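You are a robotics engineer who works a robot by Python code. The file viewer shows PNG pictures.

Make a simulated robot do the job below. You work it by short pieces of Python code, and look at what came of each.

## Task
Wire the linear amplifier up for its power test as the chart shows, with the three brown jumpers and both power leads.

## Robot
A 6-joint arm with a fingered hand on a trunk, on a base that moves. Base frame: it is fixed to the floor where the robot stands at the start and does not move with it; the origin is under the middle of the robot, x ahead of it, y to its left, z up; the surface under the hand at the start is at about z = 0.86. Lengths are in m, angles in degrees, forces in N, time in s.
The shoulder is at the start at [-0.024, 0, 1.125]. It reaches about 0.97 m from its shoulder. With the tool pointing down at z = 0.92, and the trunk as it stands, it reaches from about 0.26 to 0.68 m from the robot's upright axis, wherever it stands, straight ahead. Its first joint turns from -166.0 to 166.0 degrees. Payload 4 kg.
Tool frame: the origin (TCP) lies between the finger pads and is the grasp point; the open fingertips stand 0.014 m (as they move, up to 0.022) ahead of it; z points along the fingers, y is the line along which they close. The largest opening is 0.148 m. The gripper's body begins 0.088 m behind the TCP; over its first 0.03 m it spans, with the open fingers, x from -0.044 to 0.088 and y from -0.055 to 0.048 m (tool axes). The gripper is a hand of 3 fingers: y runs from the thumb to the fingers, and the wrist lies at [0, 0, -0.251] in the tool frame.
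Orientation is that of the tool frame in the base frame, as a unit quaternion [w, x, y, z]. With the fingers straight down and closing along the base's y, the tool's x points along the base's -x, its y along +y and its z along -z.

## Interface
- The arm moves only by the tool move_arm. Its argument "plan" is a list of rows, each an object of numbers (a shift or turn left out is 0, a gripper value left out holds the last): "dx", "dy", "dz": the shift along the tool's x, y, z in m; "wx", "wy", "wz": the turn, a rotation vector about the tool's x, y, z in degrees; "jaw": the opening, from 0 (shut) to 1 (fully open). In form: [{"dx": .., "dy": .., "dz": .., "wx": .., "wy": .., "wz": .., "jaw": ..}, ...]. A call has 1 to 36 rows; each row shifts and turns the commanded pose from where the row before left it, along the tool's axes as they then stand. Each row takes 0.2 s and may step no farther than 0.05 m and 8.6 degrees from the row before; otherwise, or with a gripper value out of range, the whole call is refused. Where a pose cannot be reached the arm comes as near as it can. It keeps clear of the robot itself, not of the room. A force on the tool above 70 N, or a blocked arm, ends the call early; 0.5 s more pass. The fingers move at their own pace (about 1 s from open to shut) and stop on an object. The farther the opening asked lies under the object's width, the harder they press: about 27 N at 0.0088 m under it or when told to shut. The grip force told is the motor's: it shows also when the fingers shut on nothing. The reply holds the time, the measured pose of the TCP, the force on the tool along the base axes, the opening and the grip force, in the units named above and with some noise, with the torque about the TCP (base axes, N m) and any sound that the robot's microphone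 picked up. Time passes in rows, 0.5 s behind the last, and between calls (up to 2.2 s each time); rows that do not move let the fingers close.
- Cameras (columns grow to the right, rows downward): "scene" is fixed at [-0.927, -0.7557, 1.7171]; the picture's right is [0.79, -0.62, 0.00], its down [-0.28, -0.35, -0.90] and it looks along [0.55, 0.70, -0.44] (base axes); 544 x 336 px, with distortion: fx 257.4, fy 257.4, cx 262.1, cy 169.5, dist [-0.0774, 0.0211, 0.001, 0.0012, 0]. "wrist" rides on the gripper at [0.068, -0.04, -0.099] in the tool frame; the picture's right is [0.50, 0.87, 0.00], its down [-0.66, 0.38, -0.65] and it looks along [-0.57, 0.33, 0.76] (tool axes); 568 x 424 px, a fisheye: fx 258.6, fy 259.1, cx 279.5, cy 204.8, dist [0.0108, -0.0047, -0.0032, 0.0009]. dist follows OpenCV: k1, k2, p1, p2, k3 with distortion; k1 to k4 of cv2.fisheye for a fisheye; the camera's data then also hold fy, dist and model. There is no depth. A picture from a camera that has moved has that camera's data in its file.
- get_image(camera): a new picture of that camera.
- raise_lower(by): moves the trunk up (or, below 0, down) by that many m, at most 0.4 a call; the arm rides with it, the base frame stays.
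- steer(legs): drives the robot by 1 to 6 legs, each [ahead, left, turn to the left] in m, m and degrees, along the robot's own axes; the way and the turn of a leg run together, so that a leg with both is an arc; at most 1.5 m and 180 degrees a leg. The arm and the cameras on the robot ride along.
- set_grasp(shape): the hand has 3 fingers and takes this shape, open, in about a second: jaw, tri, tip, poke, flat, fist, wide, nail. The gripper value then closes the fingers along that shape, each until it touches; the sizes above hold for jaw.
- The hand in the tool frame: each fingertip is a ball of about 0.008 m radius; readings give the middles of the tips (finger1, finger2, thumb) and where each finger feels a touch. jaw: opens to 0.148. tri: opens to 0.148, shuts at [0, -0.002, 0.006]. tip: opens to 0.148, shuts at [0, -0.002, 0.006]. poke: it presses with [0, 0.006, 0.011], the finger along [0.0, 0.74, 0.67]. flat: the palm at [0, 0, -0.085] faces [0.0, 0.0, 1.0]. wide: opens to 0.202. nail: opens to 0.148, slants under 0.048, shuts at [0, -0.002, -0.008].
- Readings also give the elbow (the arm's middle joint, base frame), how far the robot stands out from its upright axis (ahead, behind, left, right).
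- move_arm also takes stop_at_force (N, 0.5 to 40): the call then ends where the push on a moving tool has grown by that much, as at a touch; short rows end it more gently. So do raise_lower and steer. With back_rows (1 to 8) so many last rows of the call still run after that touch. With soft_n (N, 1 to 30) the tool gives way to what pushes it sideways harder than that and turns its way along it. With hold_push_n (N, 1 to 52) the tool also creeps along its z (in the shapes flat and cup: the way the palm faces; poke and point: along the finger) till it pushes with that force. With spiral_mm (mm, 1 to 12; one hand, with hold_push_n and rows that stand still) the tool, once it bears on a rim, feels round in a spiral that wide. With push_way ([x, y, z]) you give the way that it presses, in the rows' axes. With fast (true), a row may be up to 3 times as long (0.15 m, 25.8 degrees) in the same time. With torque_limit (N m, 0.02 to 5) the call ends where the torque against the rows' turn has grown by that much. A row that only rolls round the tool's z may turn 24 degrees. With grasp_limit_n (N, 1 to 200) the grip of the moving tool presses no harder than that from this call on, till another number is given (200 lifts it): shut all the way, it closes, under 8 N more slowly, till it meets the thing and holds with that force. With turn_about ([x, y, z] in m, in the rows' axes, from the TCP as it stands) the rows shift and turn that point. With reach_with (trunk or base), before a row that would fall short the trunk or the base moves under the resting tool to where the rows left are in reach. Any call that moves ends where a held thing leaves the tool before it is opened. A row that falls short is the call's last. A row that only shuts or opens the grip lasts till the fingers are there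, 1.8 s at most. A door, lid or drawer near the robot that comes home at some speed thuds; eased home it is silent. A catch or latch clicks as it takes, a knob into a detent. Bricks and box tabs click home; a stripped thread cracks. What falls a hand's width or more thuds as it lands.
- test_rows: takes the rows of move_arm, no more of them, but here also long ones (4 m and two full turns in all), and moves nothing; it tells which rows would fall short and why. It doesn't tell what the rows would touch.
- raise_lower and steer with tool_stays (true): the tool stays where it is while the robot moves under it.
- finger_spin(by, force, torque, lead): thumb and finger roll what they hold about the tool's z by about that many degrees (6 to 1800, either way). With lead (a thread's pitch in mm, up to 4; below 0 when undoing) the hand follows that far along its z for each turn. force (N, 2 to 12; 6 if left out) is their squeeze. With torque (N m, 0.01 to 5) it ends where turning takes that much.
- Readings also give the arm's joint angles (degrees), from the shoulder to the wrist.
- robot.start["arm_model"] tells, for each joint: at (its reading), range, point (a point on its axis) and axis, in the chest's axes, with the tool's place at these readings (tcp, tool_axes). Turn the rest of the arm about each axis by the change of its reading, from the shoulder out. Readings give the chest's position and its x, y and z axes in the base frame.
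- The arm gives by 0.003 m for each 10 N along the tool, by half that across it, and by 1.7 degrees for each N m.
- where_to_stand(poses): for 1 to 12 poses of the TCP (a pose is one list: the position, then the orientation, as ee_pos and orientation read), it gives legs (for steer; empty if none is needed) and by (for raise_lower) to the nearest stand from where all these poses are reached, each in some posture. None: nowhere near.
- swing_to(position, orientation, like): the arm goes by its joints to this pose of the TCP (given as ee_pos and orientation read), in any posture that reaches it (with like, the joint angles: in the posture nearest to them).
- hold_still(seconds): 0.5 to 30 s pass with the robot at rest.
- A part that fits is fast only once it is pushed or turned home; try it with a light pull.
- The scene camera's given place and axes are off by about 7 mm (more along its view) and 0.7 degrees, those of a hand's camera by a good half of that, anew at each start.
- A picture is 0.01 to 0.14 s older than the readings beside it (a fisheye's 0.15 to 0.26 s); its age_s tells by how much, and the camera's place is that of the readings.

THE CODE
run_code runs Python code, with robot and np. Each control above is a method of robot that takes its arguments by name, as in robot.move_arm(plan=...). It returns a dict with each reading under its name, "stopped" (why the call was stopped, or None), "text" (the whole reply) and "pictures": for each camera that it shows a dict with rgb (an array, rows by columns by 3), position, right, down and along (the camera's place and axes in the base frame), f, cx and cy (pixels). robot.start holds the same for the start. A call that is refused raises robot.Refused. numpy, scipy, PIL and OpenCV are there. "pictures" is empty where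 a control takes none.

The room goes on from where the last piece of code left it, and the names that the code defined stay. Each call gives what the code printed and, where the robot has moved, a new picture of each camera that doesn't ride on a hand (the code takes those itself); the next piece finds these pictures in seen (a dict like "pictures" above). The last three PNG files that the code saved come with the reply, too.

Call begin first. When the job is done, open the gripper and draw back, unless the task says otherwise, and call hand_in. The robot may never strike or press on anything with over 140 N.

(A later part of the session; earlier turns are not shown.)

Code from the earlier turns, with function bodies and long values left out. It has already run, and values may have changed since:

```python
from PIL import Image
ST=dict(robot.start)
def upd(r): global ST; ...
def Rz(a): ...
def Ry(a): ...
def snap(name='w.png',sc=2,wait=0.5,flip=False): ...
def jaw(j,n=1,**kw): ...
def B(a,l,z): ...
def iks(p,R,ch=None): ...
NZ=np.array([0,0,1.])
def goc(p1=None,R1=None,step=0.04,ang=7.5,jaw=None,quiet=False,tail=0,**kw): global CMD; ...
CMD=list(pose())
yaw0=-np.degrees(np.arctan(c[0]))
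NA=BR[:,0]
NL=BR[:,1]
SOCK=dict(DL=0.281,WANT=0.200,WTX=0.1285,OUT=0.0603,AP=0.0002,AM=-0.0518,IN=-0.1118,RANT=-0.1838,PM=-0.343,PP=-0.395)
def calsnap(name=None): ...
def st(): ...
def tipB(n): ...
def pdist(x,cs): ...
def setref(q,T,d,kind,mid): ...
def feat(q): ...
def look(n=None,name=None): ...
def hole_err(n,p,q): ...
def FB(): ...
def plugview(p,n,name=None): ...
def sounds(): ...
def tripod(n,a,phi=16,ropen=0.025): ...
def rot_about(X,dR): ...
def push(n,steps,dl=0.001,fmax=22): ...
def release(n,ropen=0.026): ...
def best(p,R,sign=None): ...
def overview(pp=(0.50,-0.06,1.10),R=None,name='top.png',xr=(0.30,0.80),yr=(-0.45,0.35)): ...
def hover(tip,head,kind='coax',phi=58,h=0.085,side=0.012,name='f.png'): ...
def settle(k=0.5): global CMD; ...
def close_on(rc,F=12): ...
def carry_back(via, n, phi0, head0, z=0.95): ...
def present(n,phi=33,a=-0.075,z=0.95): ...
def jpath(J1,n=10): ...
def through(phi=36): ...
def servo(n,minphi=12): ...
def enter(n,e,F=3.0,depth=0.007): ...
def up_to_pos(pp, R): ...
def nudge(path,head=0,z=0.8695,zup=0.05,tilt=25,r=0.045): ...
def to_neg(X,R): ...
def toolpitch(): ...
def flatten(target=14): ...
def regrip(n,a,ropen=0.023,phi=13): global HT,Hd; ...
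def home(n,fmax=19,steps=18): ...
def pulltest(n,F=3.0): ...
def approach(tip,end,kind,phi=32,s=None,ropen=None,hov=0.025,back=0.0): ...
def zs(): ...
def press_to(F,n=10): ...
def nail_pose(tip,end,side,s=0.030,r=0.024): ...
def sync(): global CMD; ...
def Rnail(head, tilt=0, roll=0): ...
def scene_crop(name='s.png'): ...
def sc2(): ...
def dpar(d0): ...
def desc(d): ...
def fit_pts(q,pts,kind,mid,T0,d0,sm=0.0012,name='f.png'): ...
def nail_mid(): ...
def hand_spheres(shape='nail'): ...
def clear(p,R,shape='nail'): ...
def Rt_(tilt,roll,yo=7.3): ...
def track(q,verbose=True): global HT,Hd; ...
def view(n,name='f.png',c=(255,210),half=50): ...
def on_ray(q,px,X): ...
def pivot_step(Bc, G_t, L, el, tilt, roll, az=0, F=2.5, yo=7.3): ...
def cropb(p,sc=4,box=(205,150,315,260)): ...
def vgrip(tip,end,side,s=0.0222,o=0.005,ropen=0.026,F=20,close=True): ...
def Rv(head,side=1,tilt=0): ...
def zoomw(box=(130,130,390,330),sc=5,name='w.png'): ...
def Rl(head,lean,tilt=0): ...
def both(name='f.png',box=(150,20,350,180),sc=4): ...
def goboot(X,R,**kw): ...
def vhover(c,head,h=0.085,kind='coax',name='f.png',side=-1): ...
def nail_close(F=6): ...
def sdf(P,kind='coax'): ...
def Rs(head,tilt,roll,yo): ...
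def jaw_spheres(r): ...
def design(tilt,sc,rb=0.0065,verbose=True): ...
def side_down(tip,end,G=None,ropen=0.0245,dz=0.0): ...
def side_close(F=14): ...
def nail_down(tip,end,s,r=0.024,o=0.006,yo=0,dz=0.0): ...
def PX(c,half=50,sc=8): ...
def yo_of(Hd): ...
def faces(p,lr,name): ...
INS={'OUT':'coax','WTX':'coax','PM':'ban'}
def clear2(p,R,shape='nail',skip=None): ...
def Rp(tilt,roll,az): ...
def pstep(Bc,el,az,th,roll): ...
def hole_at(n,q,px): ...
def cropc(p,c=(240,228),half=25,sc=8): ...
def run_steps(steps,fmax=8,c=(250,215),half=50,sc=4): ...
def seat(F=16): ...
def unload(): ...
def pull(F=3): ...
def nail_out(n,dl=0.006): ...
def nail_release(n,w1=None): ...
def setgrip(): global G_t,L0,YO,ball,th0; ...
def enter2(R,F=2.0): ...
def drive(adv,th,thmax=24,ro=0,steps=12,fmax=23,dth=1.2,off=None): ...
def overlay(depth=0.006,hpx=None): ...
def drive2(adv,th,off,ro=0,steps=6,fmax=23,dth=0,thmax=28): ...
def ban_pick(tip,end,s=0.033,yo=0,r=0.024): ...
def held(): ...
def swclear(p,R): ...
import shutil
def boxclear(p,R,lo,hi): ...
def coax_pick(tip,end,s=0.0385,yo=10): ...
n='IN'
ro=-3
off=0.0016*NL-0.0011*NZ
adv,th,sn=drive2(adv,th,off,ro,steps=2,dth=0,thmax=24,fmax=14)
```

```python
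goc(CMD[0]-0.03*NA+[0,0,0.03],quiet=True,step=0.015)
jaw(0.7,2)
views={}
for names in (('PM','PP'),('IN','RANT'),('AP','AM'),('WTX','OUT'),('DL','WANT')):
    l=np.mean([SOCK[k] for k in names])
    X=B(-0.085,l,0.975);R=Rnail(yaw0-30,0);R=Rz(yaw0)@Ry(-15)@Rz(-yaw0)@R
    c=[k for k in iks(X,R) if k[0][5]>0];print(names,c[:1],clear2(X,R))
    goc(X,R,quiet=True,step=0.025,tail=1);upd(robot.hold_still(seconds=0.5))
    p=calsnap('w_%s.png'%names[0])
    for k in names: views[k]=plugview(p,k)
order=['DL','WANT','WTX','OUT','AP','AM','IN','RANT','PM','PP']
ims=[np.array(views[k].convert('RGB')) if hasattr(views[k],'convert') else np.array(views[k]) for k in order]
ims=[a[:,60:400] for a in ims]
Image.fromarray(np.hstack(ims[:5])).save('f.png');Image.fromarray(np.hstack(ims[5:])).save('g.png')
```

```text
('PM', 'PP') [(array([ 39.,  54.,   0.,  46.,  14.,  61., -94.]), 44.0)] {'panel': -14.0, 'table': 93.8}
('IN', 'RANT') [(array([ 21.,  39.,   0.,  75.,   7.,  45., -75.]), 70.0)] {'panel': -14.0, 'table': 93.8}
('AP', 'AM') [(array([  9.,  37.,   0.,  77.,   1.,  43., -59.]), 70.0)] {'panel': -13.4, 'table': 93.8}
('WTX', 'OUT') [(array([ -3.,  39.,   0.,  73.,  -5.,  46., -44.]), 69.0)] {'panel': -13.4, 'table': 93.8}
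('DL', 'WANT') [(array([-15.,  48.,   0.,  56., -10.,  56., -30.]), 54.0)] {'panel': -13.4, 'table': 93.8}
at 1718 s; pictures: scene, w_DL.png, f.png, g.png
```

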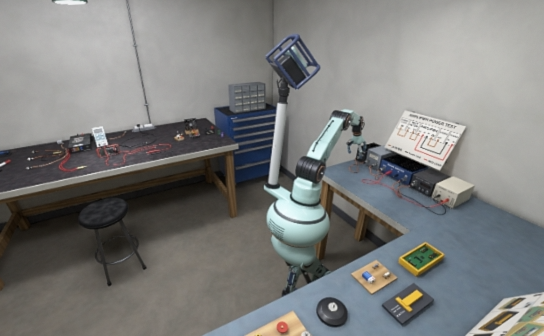

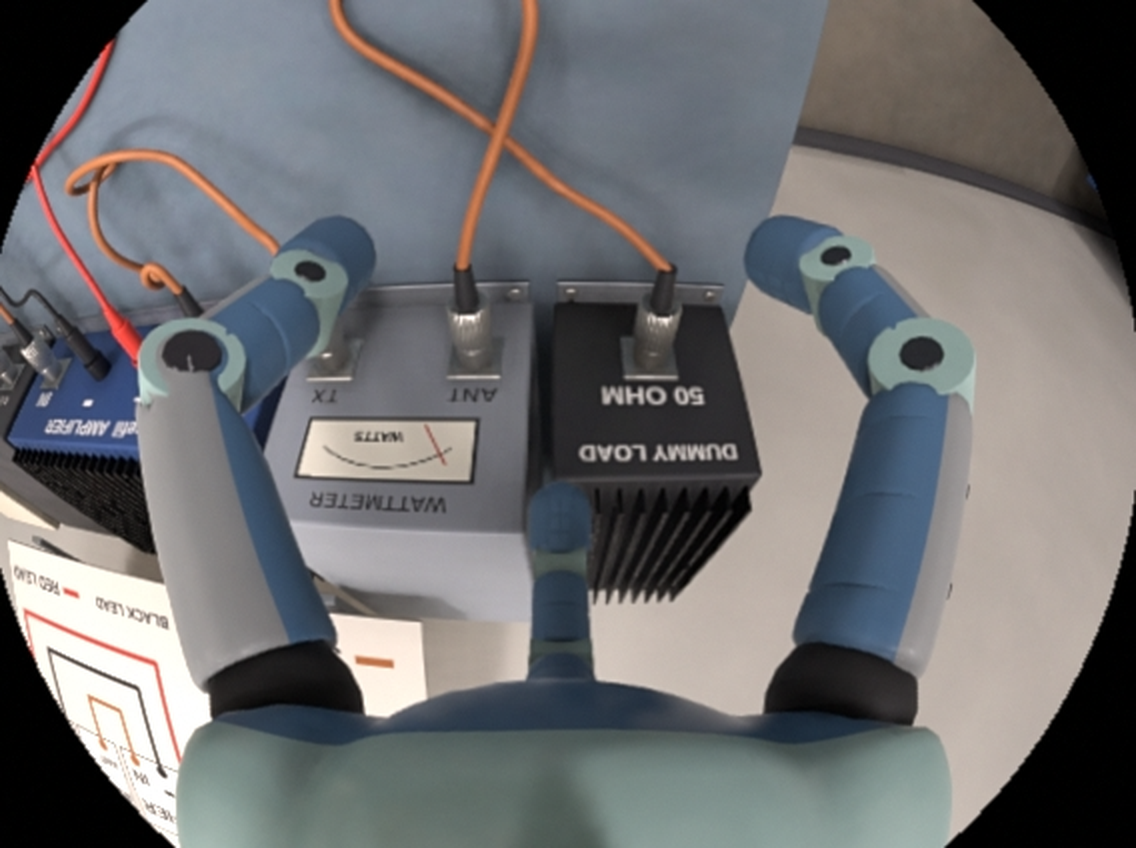

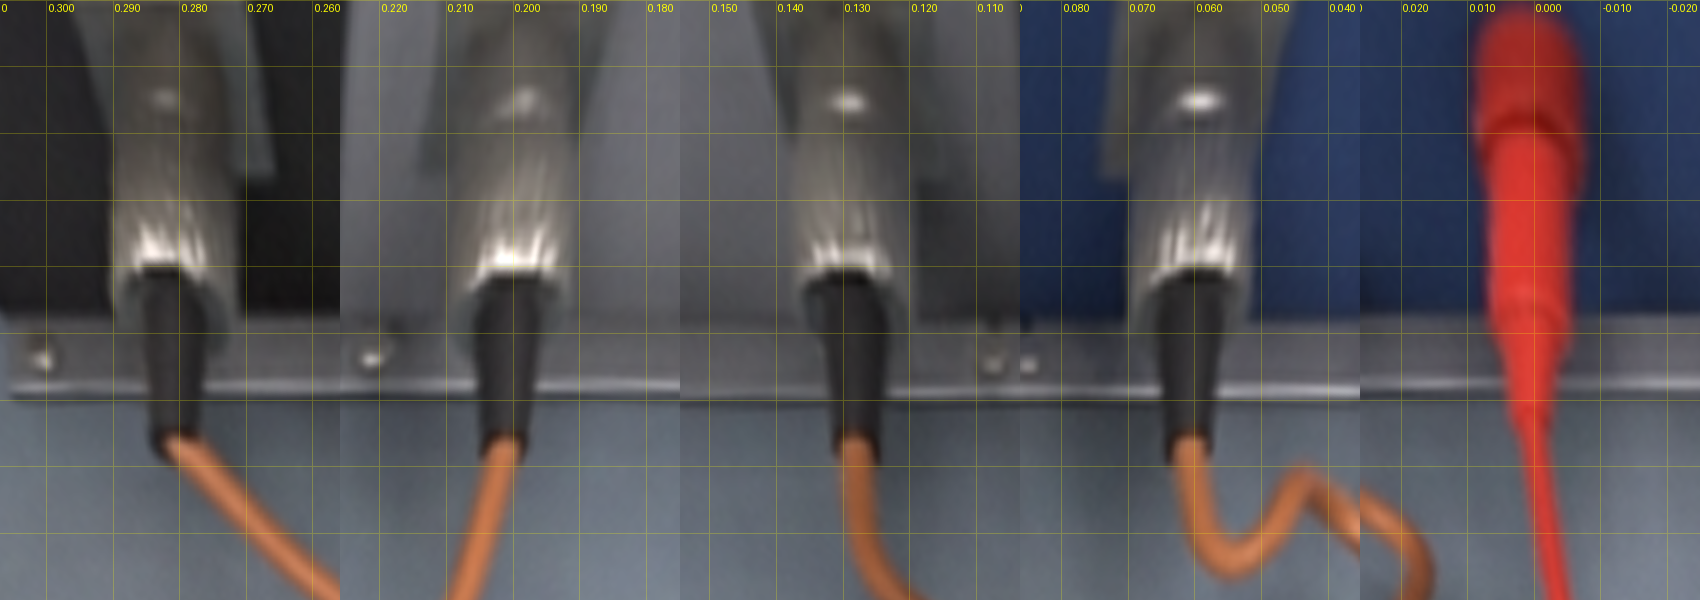

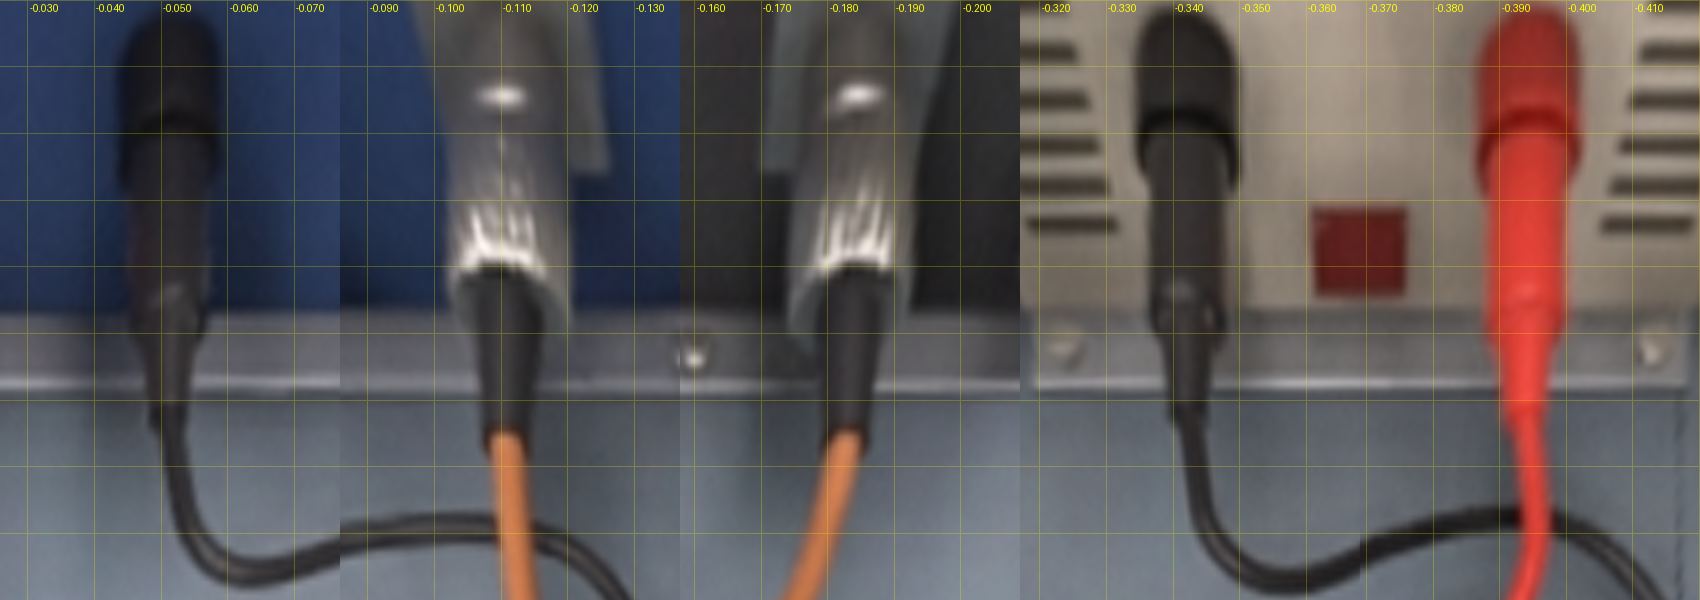

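```python
print(FB(),ST.get('touch'),sounds())
goc(CMD[0]-0.08*NA+[0,0,0.06],quiet=True,step=0.02)
R=Rz(yaw0)@Ry(-15)@Rz(-yaw0)@Rnail(yaw0-30,0)
goc(np.array([0.46,-0.09,1.10]),R,quiet=True,step=0.03,jaw=1.0,tail=2)
upd(robot.hold_still(seconds=2.0));st()
p=snap(None)
Image.fromarray(p['rgb']).rotate(180).resize((1704,1272),Image.LANCZOS).save('f.png')
R2=Rz(yaw0)@Ry(-40)@Rz(-yaw0)@Rnail(yaw0-30,0)
print(iks(np.array([0.62,-0.10,1.10]),R2))
```

```text
[-0.2  0.1  0.4] None []
w 0.1472 gf 0.2 r,z [81.8 81.8 82.3] [6.3 5.9 6.4] F [0.15, 0.12, 0.18] touch None pos [0.4582, -0.0942, 1.1024]  
[(array([  9.,  16.,   0., 101.,  -0.,  16., -58.]), 46.0), (array([  9.,  16.,   0., 101., 180., -16., 122.]), -16.0)]
at 1724 s; pictures: scene, f.png
```

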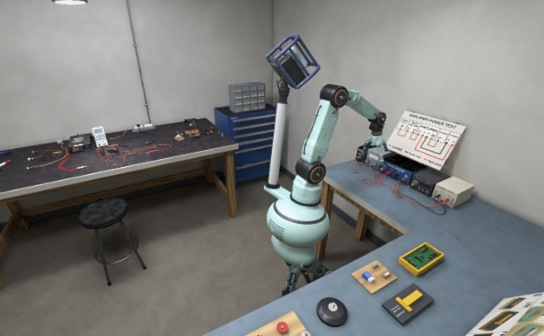

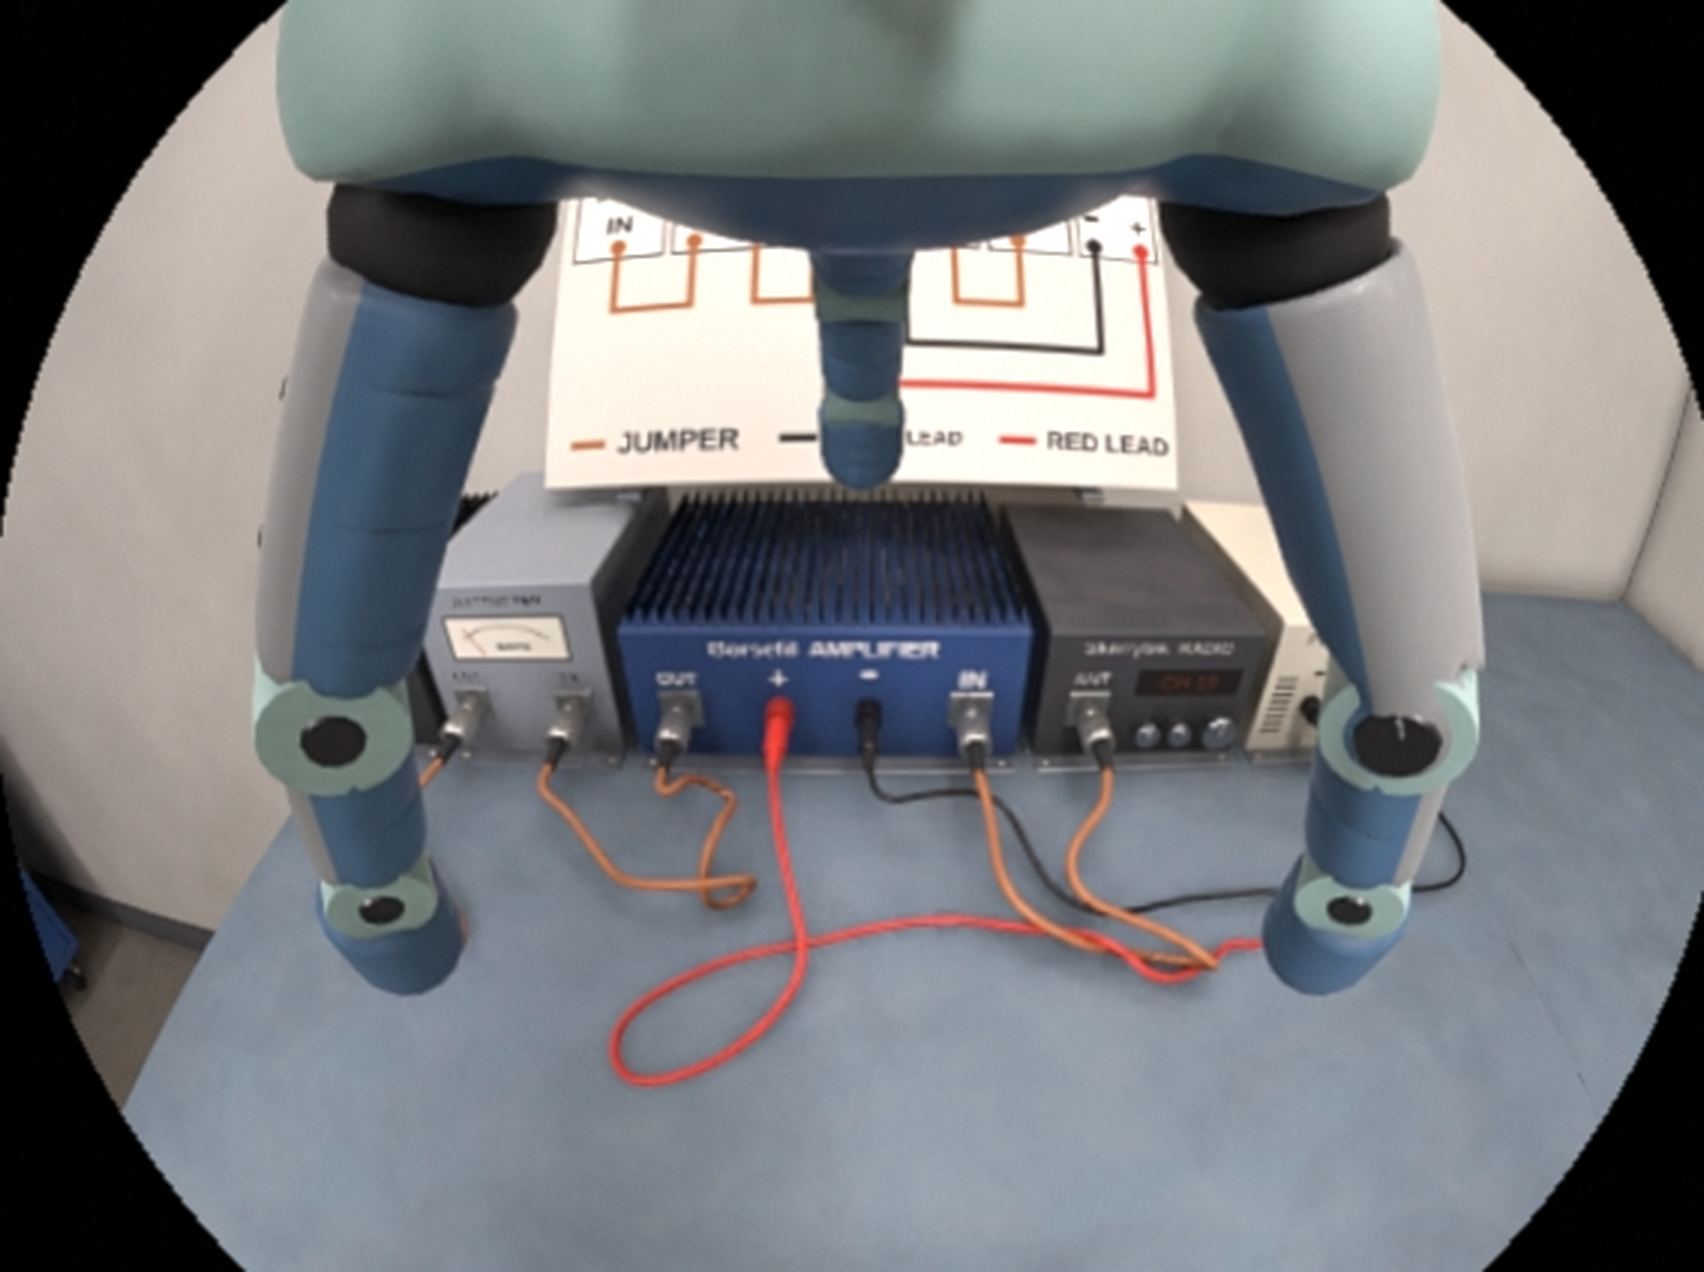

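```python
R2=Rz(yaw0)@Ry(-38)@Rz(-yaw0)@Rnail(yaw0-30,0)
goc(np.array([0.62,-0.10,1.15]),R2,quiet=True,step=0.03,tail=2);upd(robot.hold_still(seconds=0.5))
p=snap(None)
Image.fromarray(p['rgb']).rotate(180).resize((1420,1060),Image.LANCZOS).save('f.png')
goc(np.array([0.44,-0.09,1.12]),R,quiet=True,step=0.03,jaw=1.0,tail=2);upd(robot.hold_still(seconds=2.0));st()
s1=robot.get_image(camera='scene');s1=s1['pictures']['scene']['rgb'] if 'pictures' in s1 else s1['rgb']
s0=robot.start['pictures']['scene']['rgb']
Image.fromarray(np.hstack([s0[90:336,230:544],s1[90:336,230:544]])).resize((1884,738),Image.LANCZOS).save('g.png')
```

```text
w 0.1472 gf 0.1 r,z [81.8 81.8 82.3] [6.3 5.9 6.4] F [0.09, 0.07, -0.04] touch None pos [0.4389, -0.0903, 1.1201]
at 1731 s; pictures: scene, f.png, g.png
```

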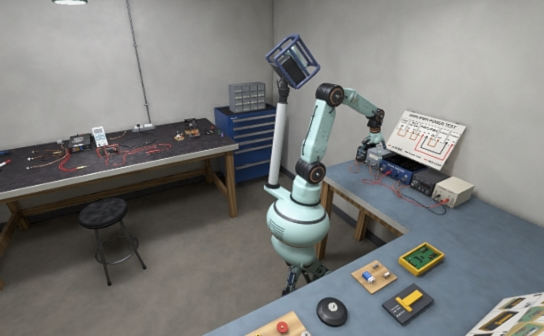

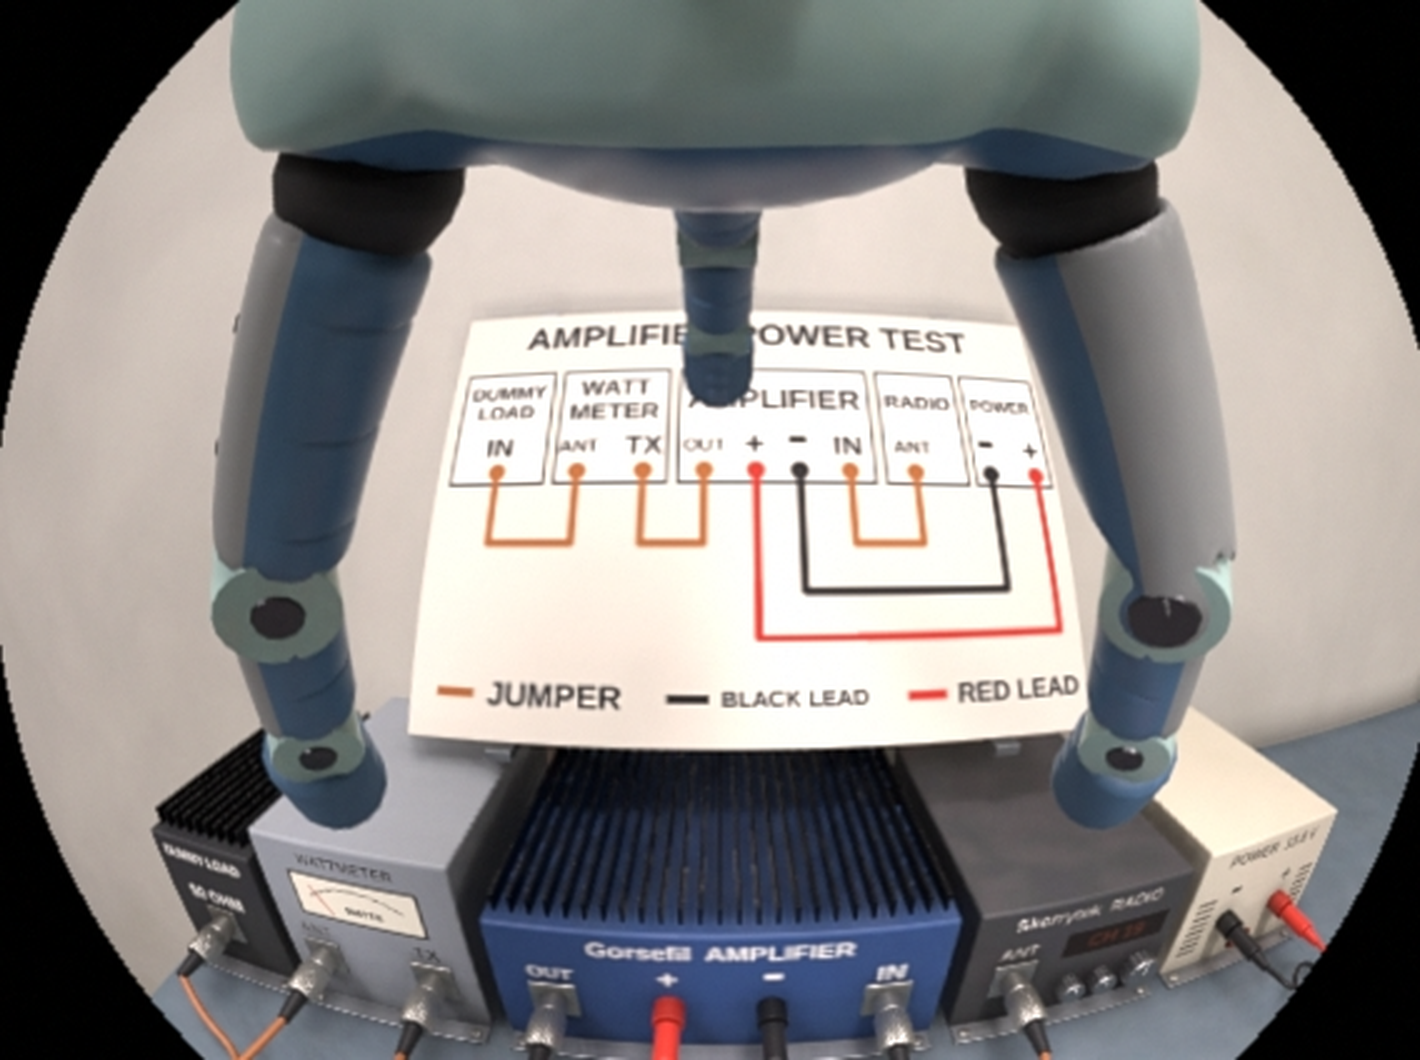

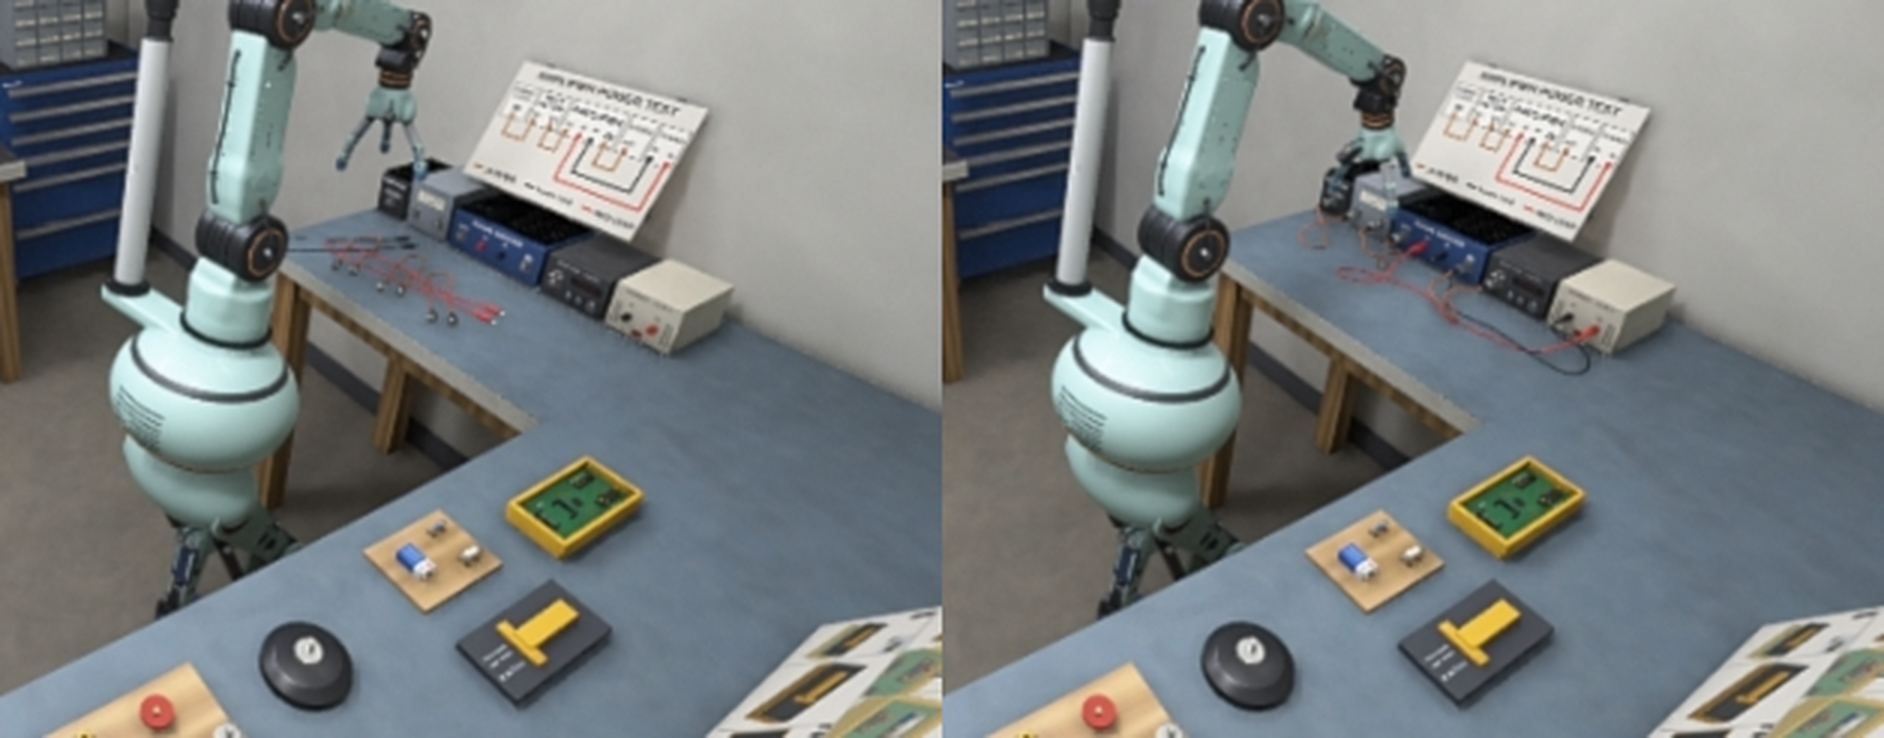

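Request:
hand_in()

```text
Handed in.
```

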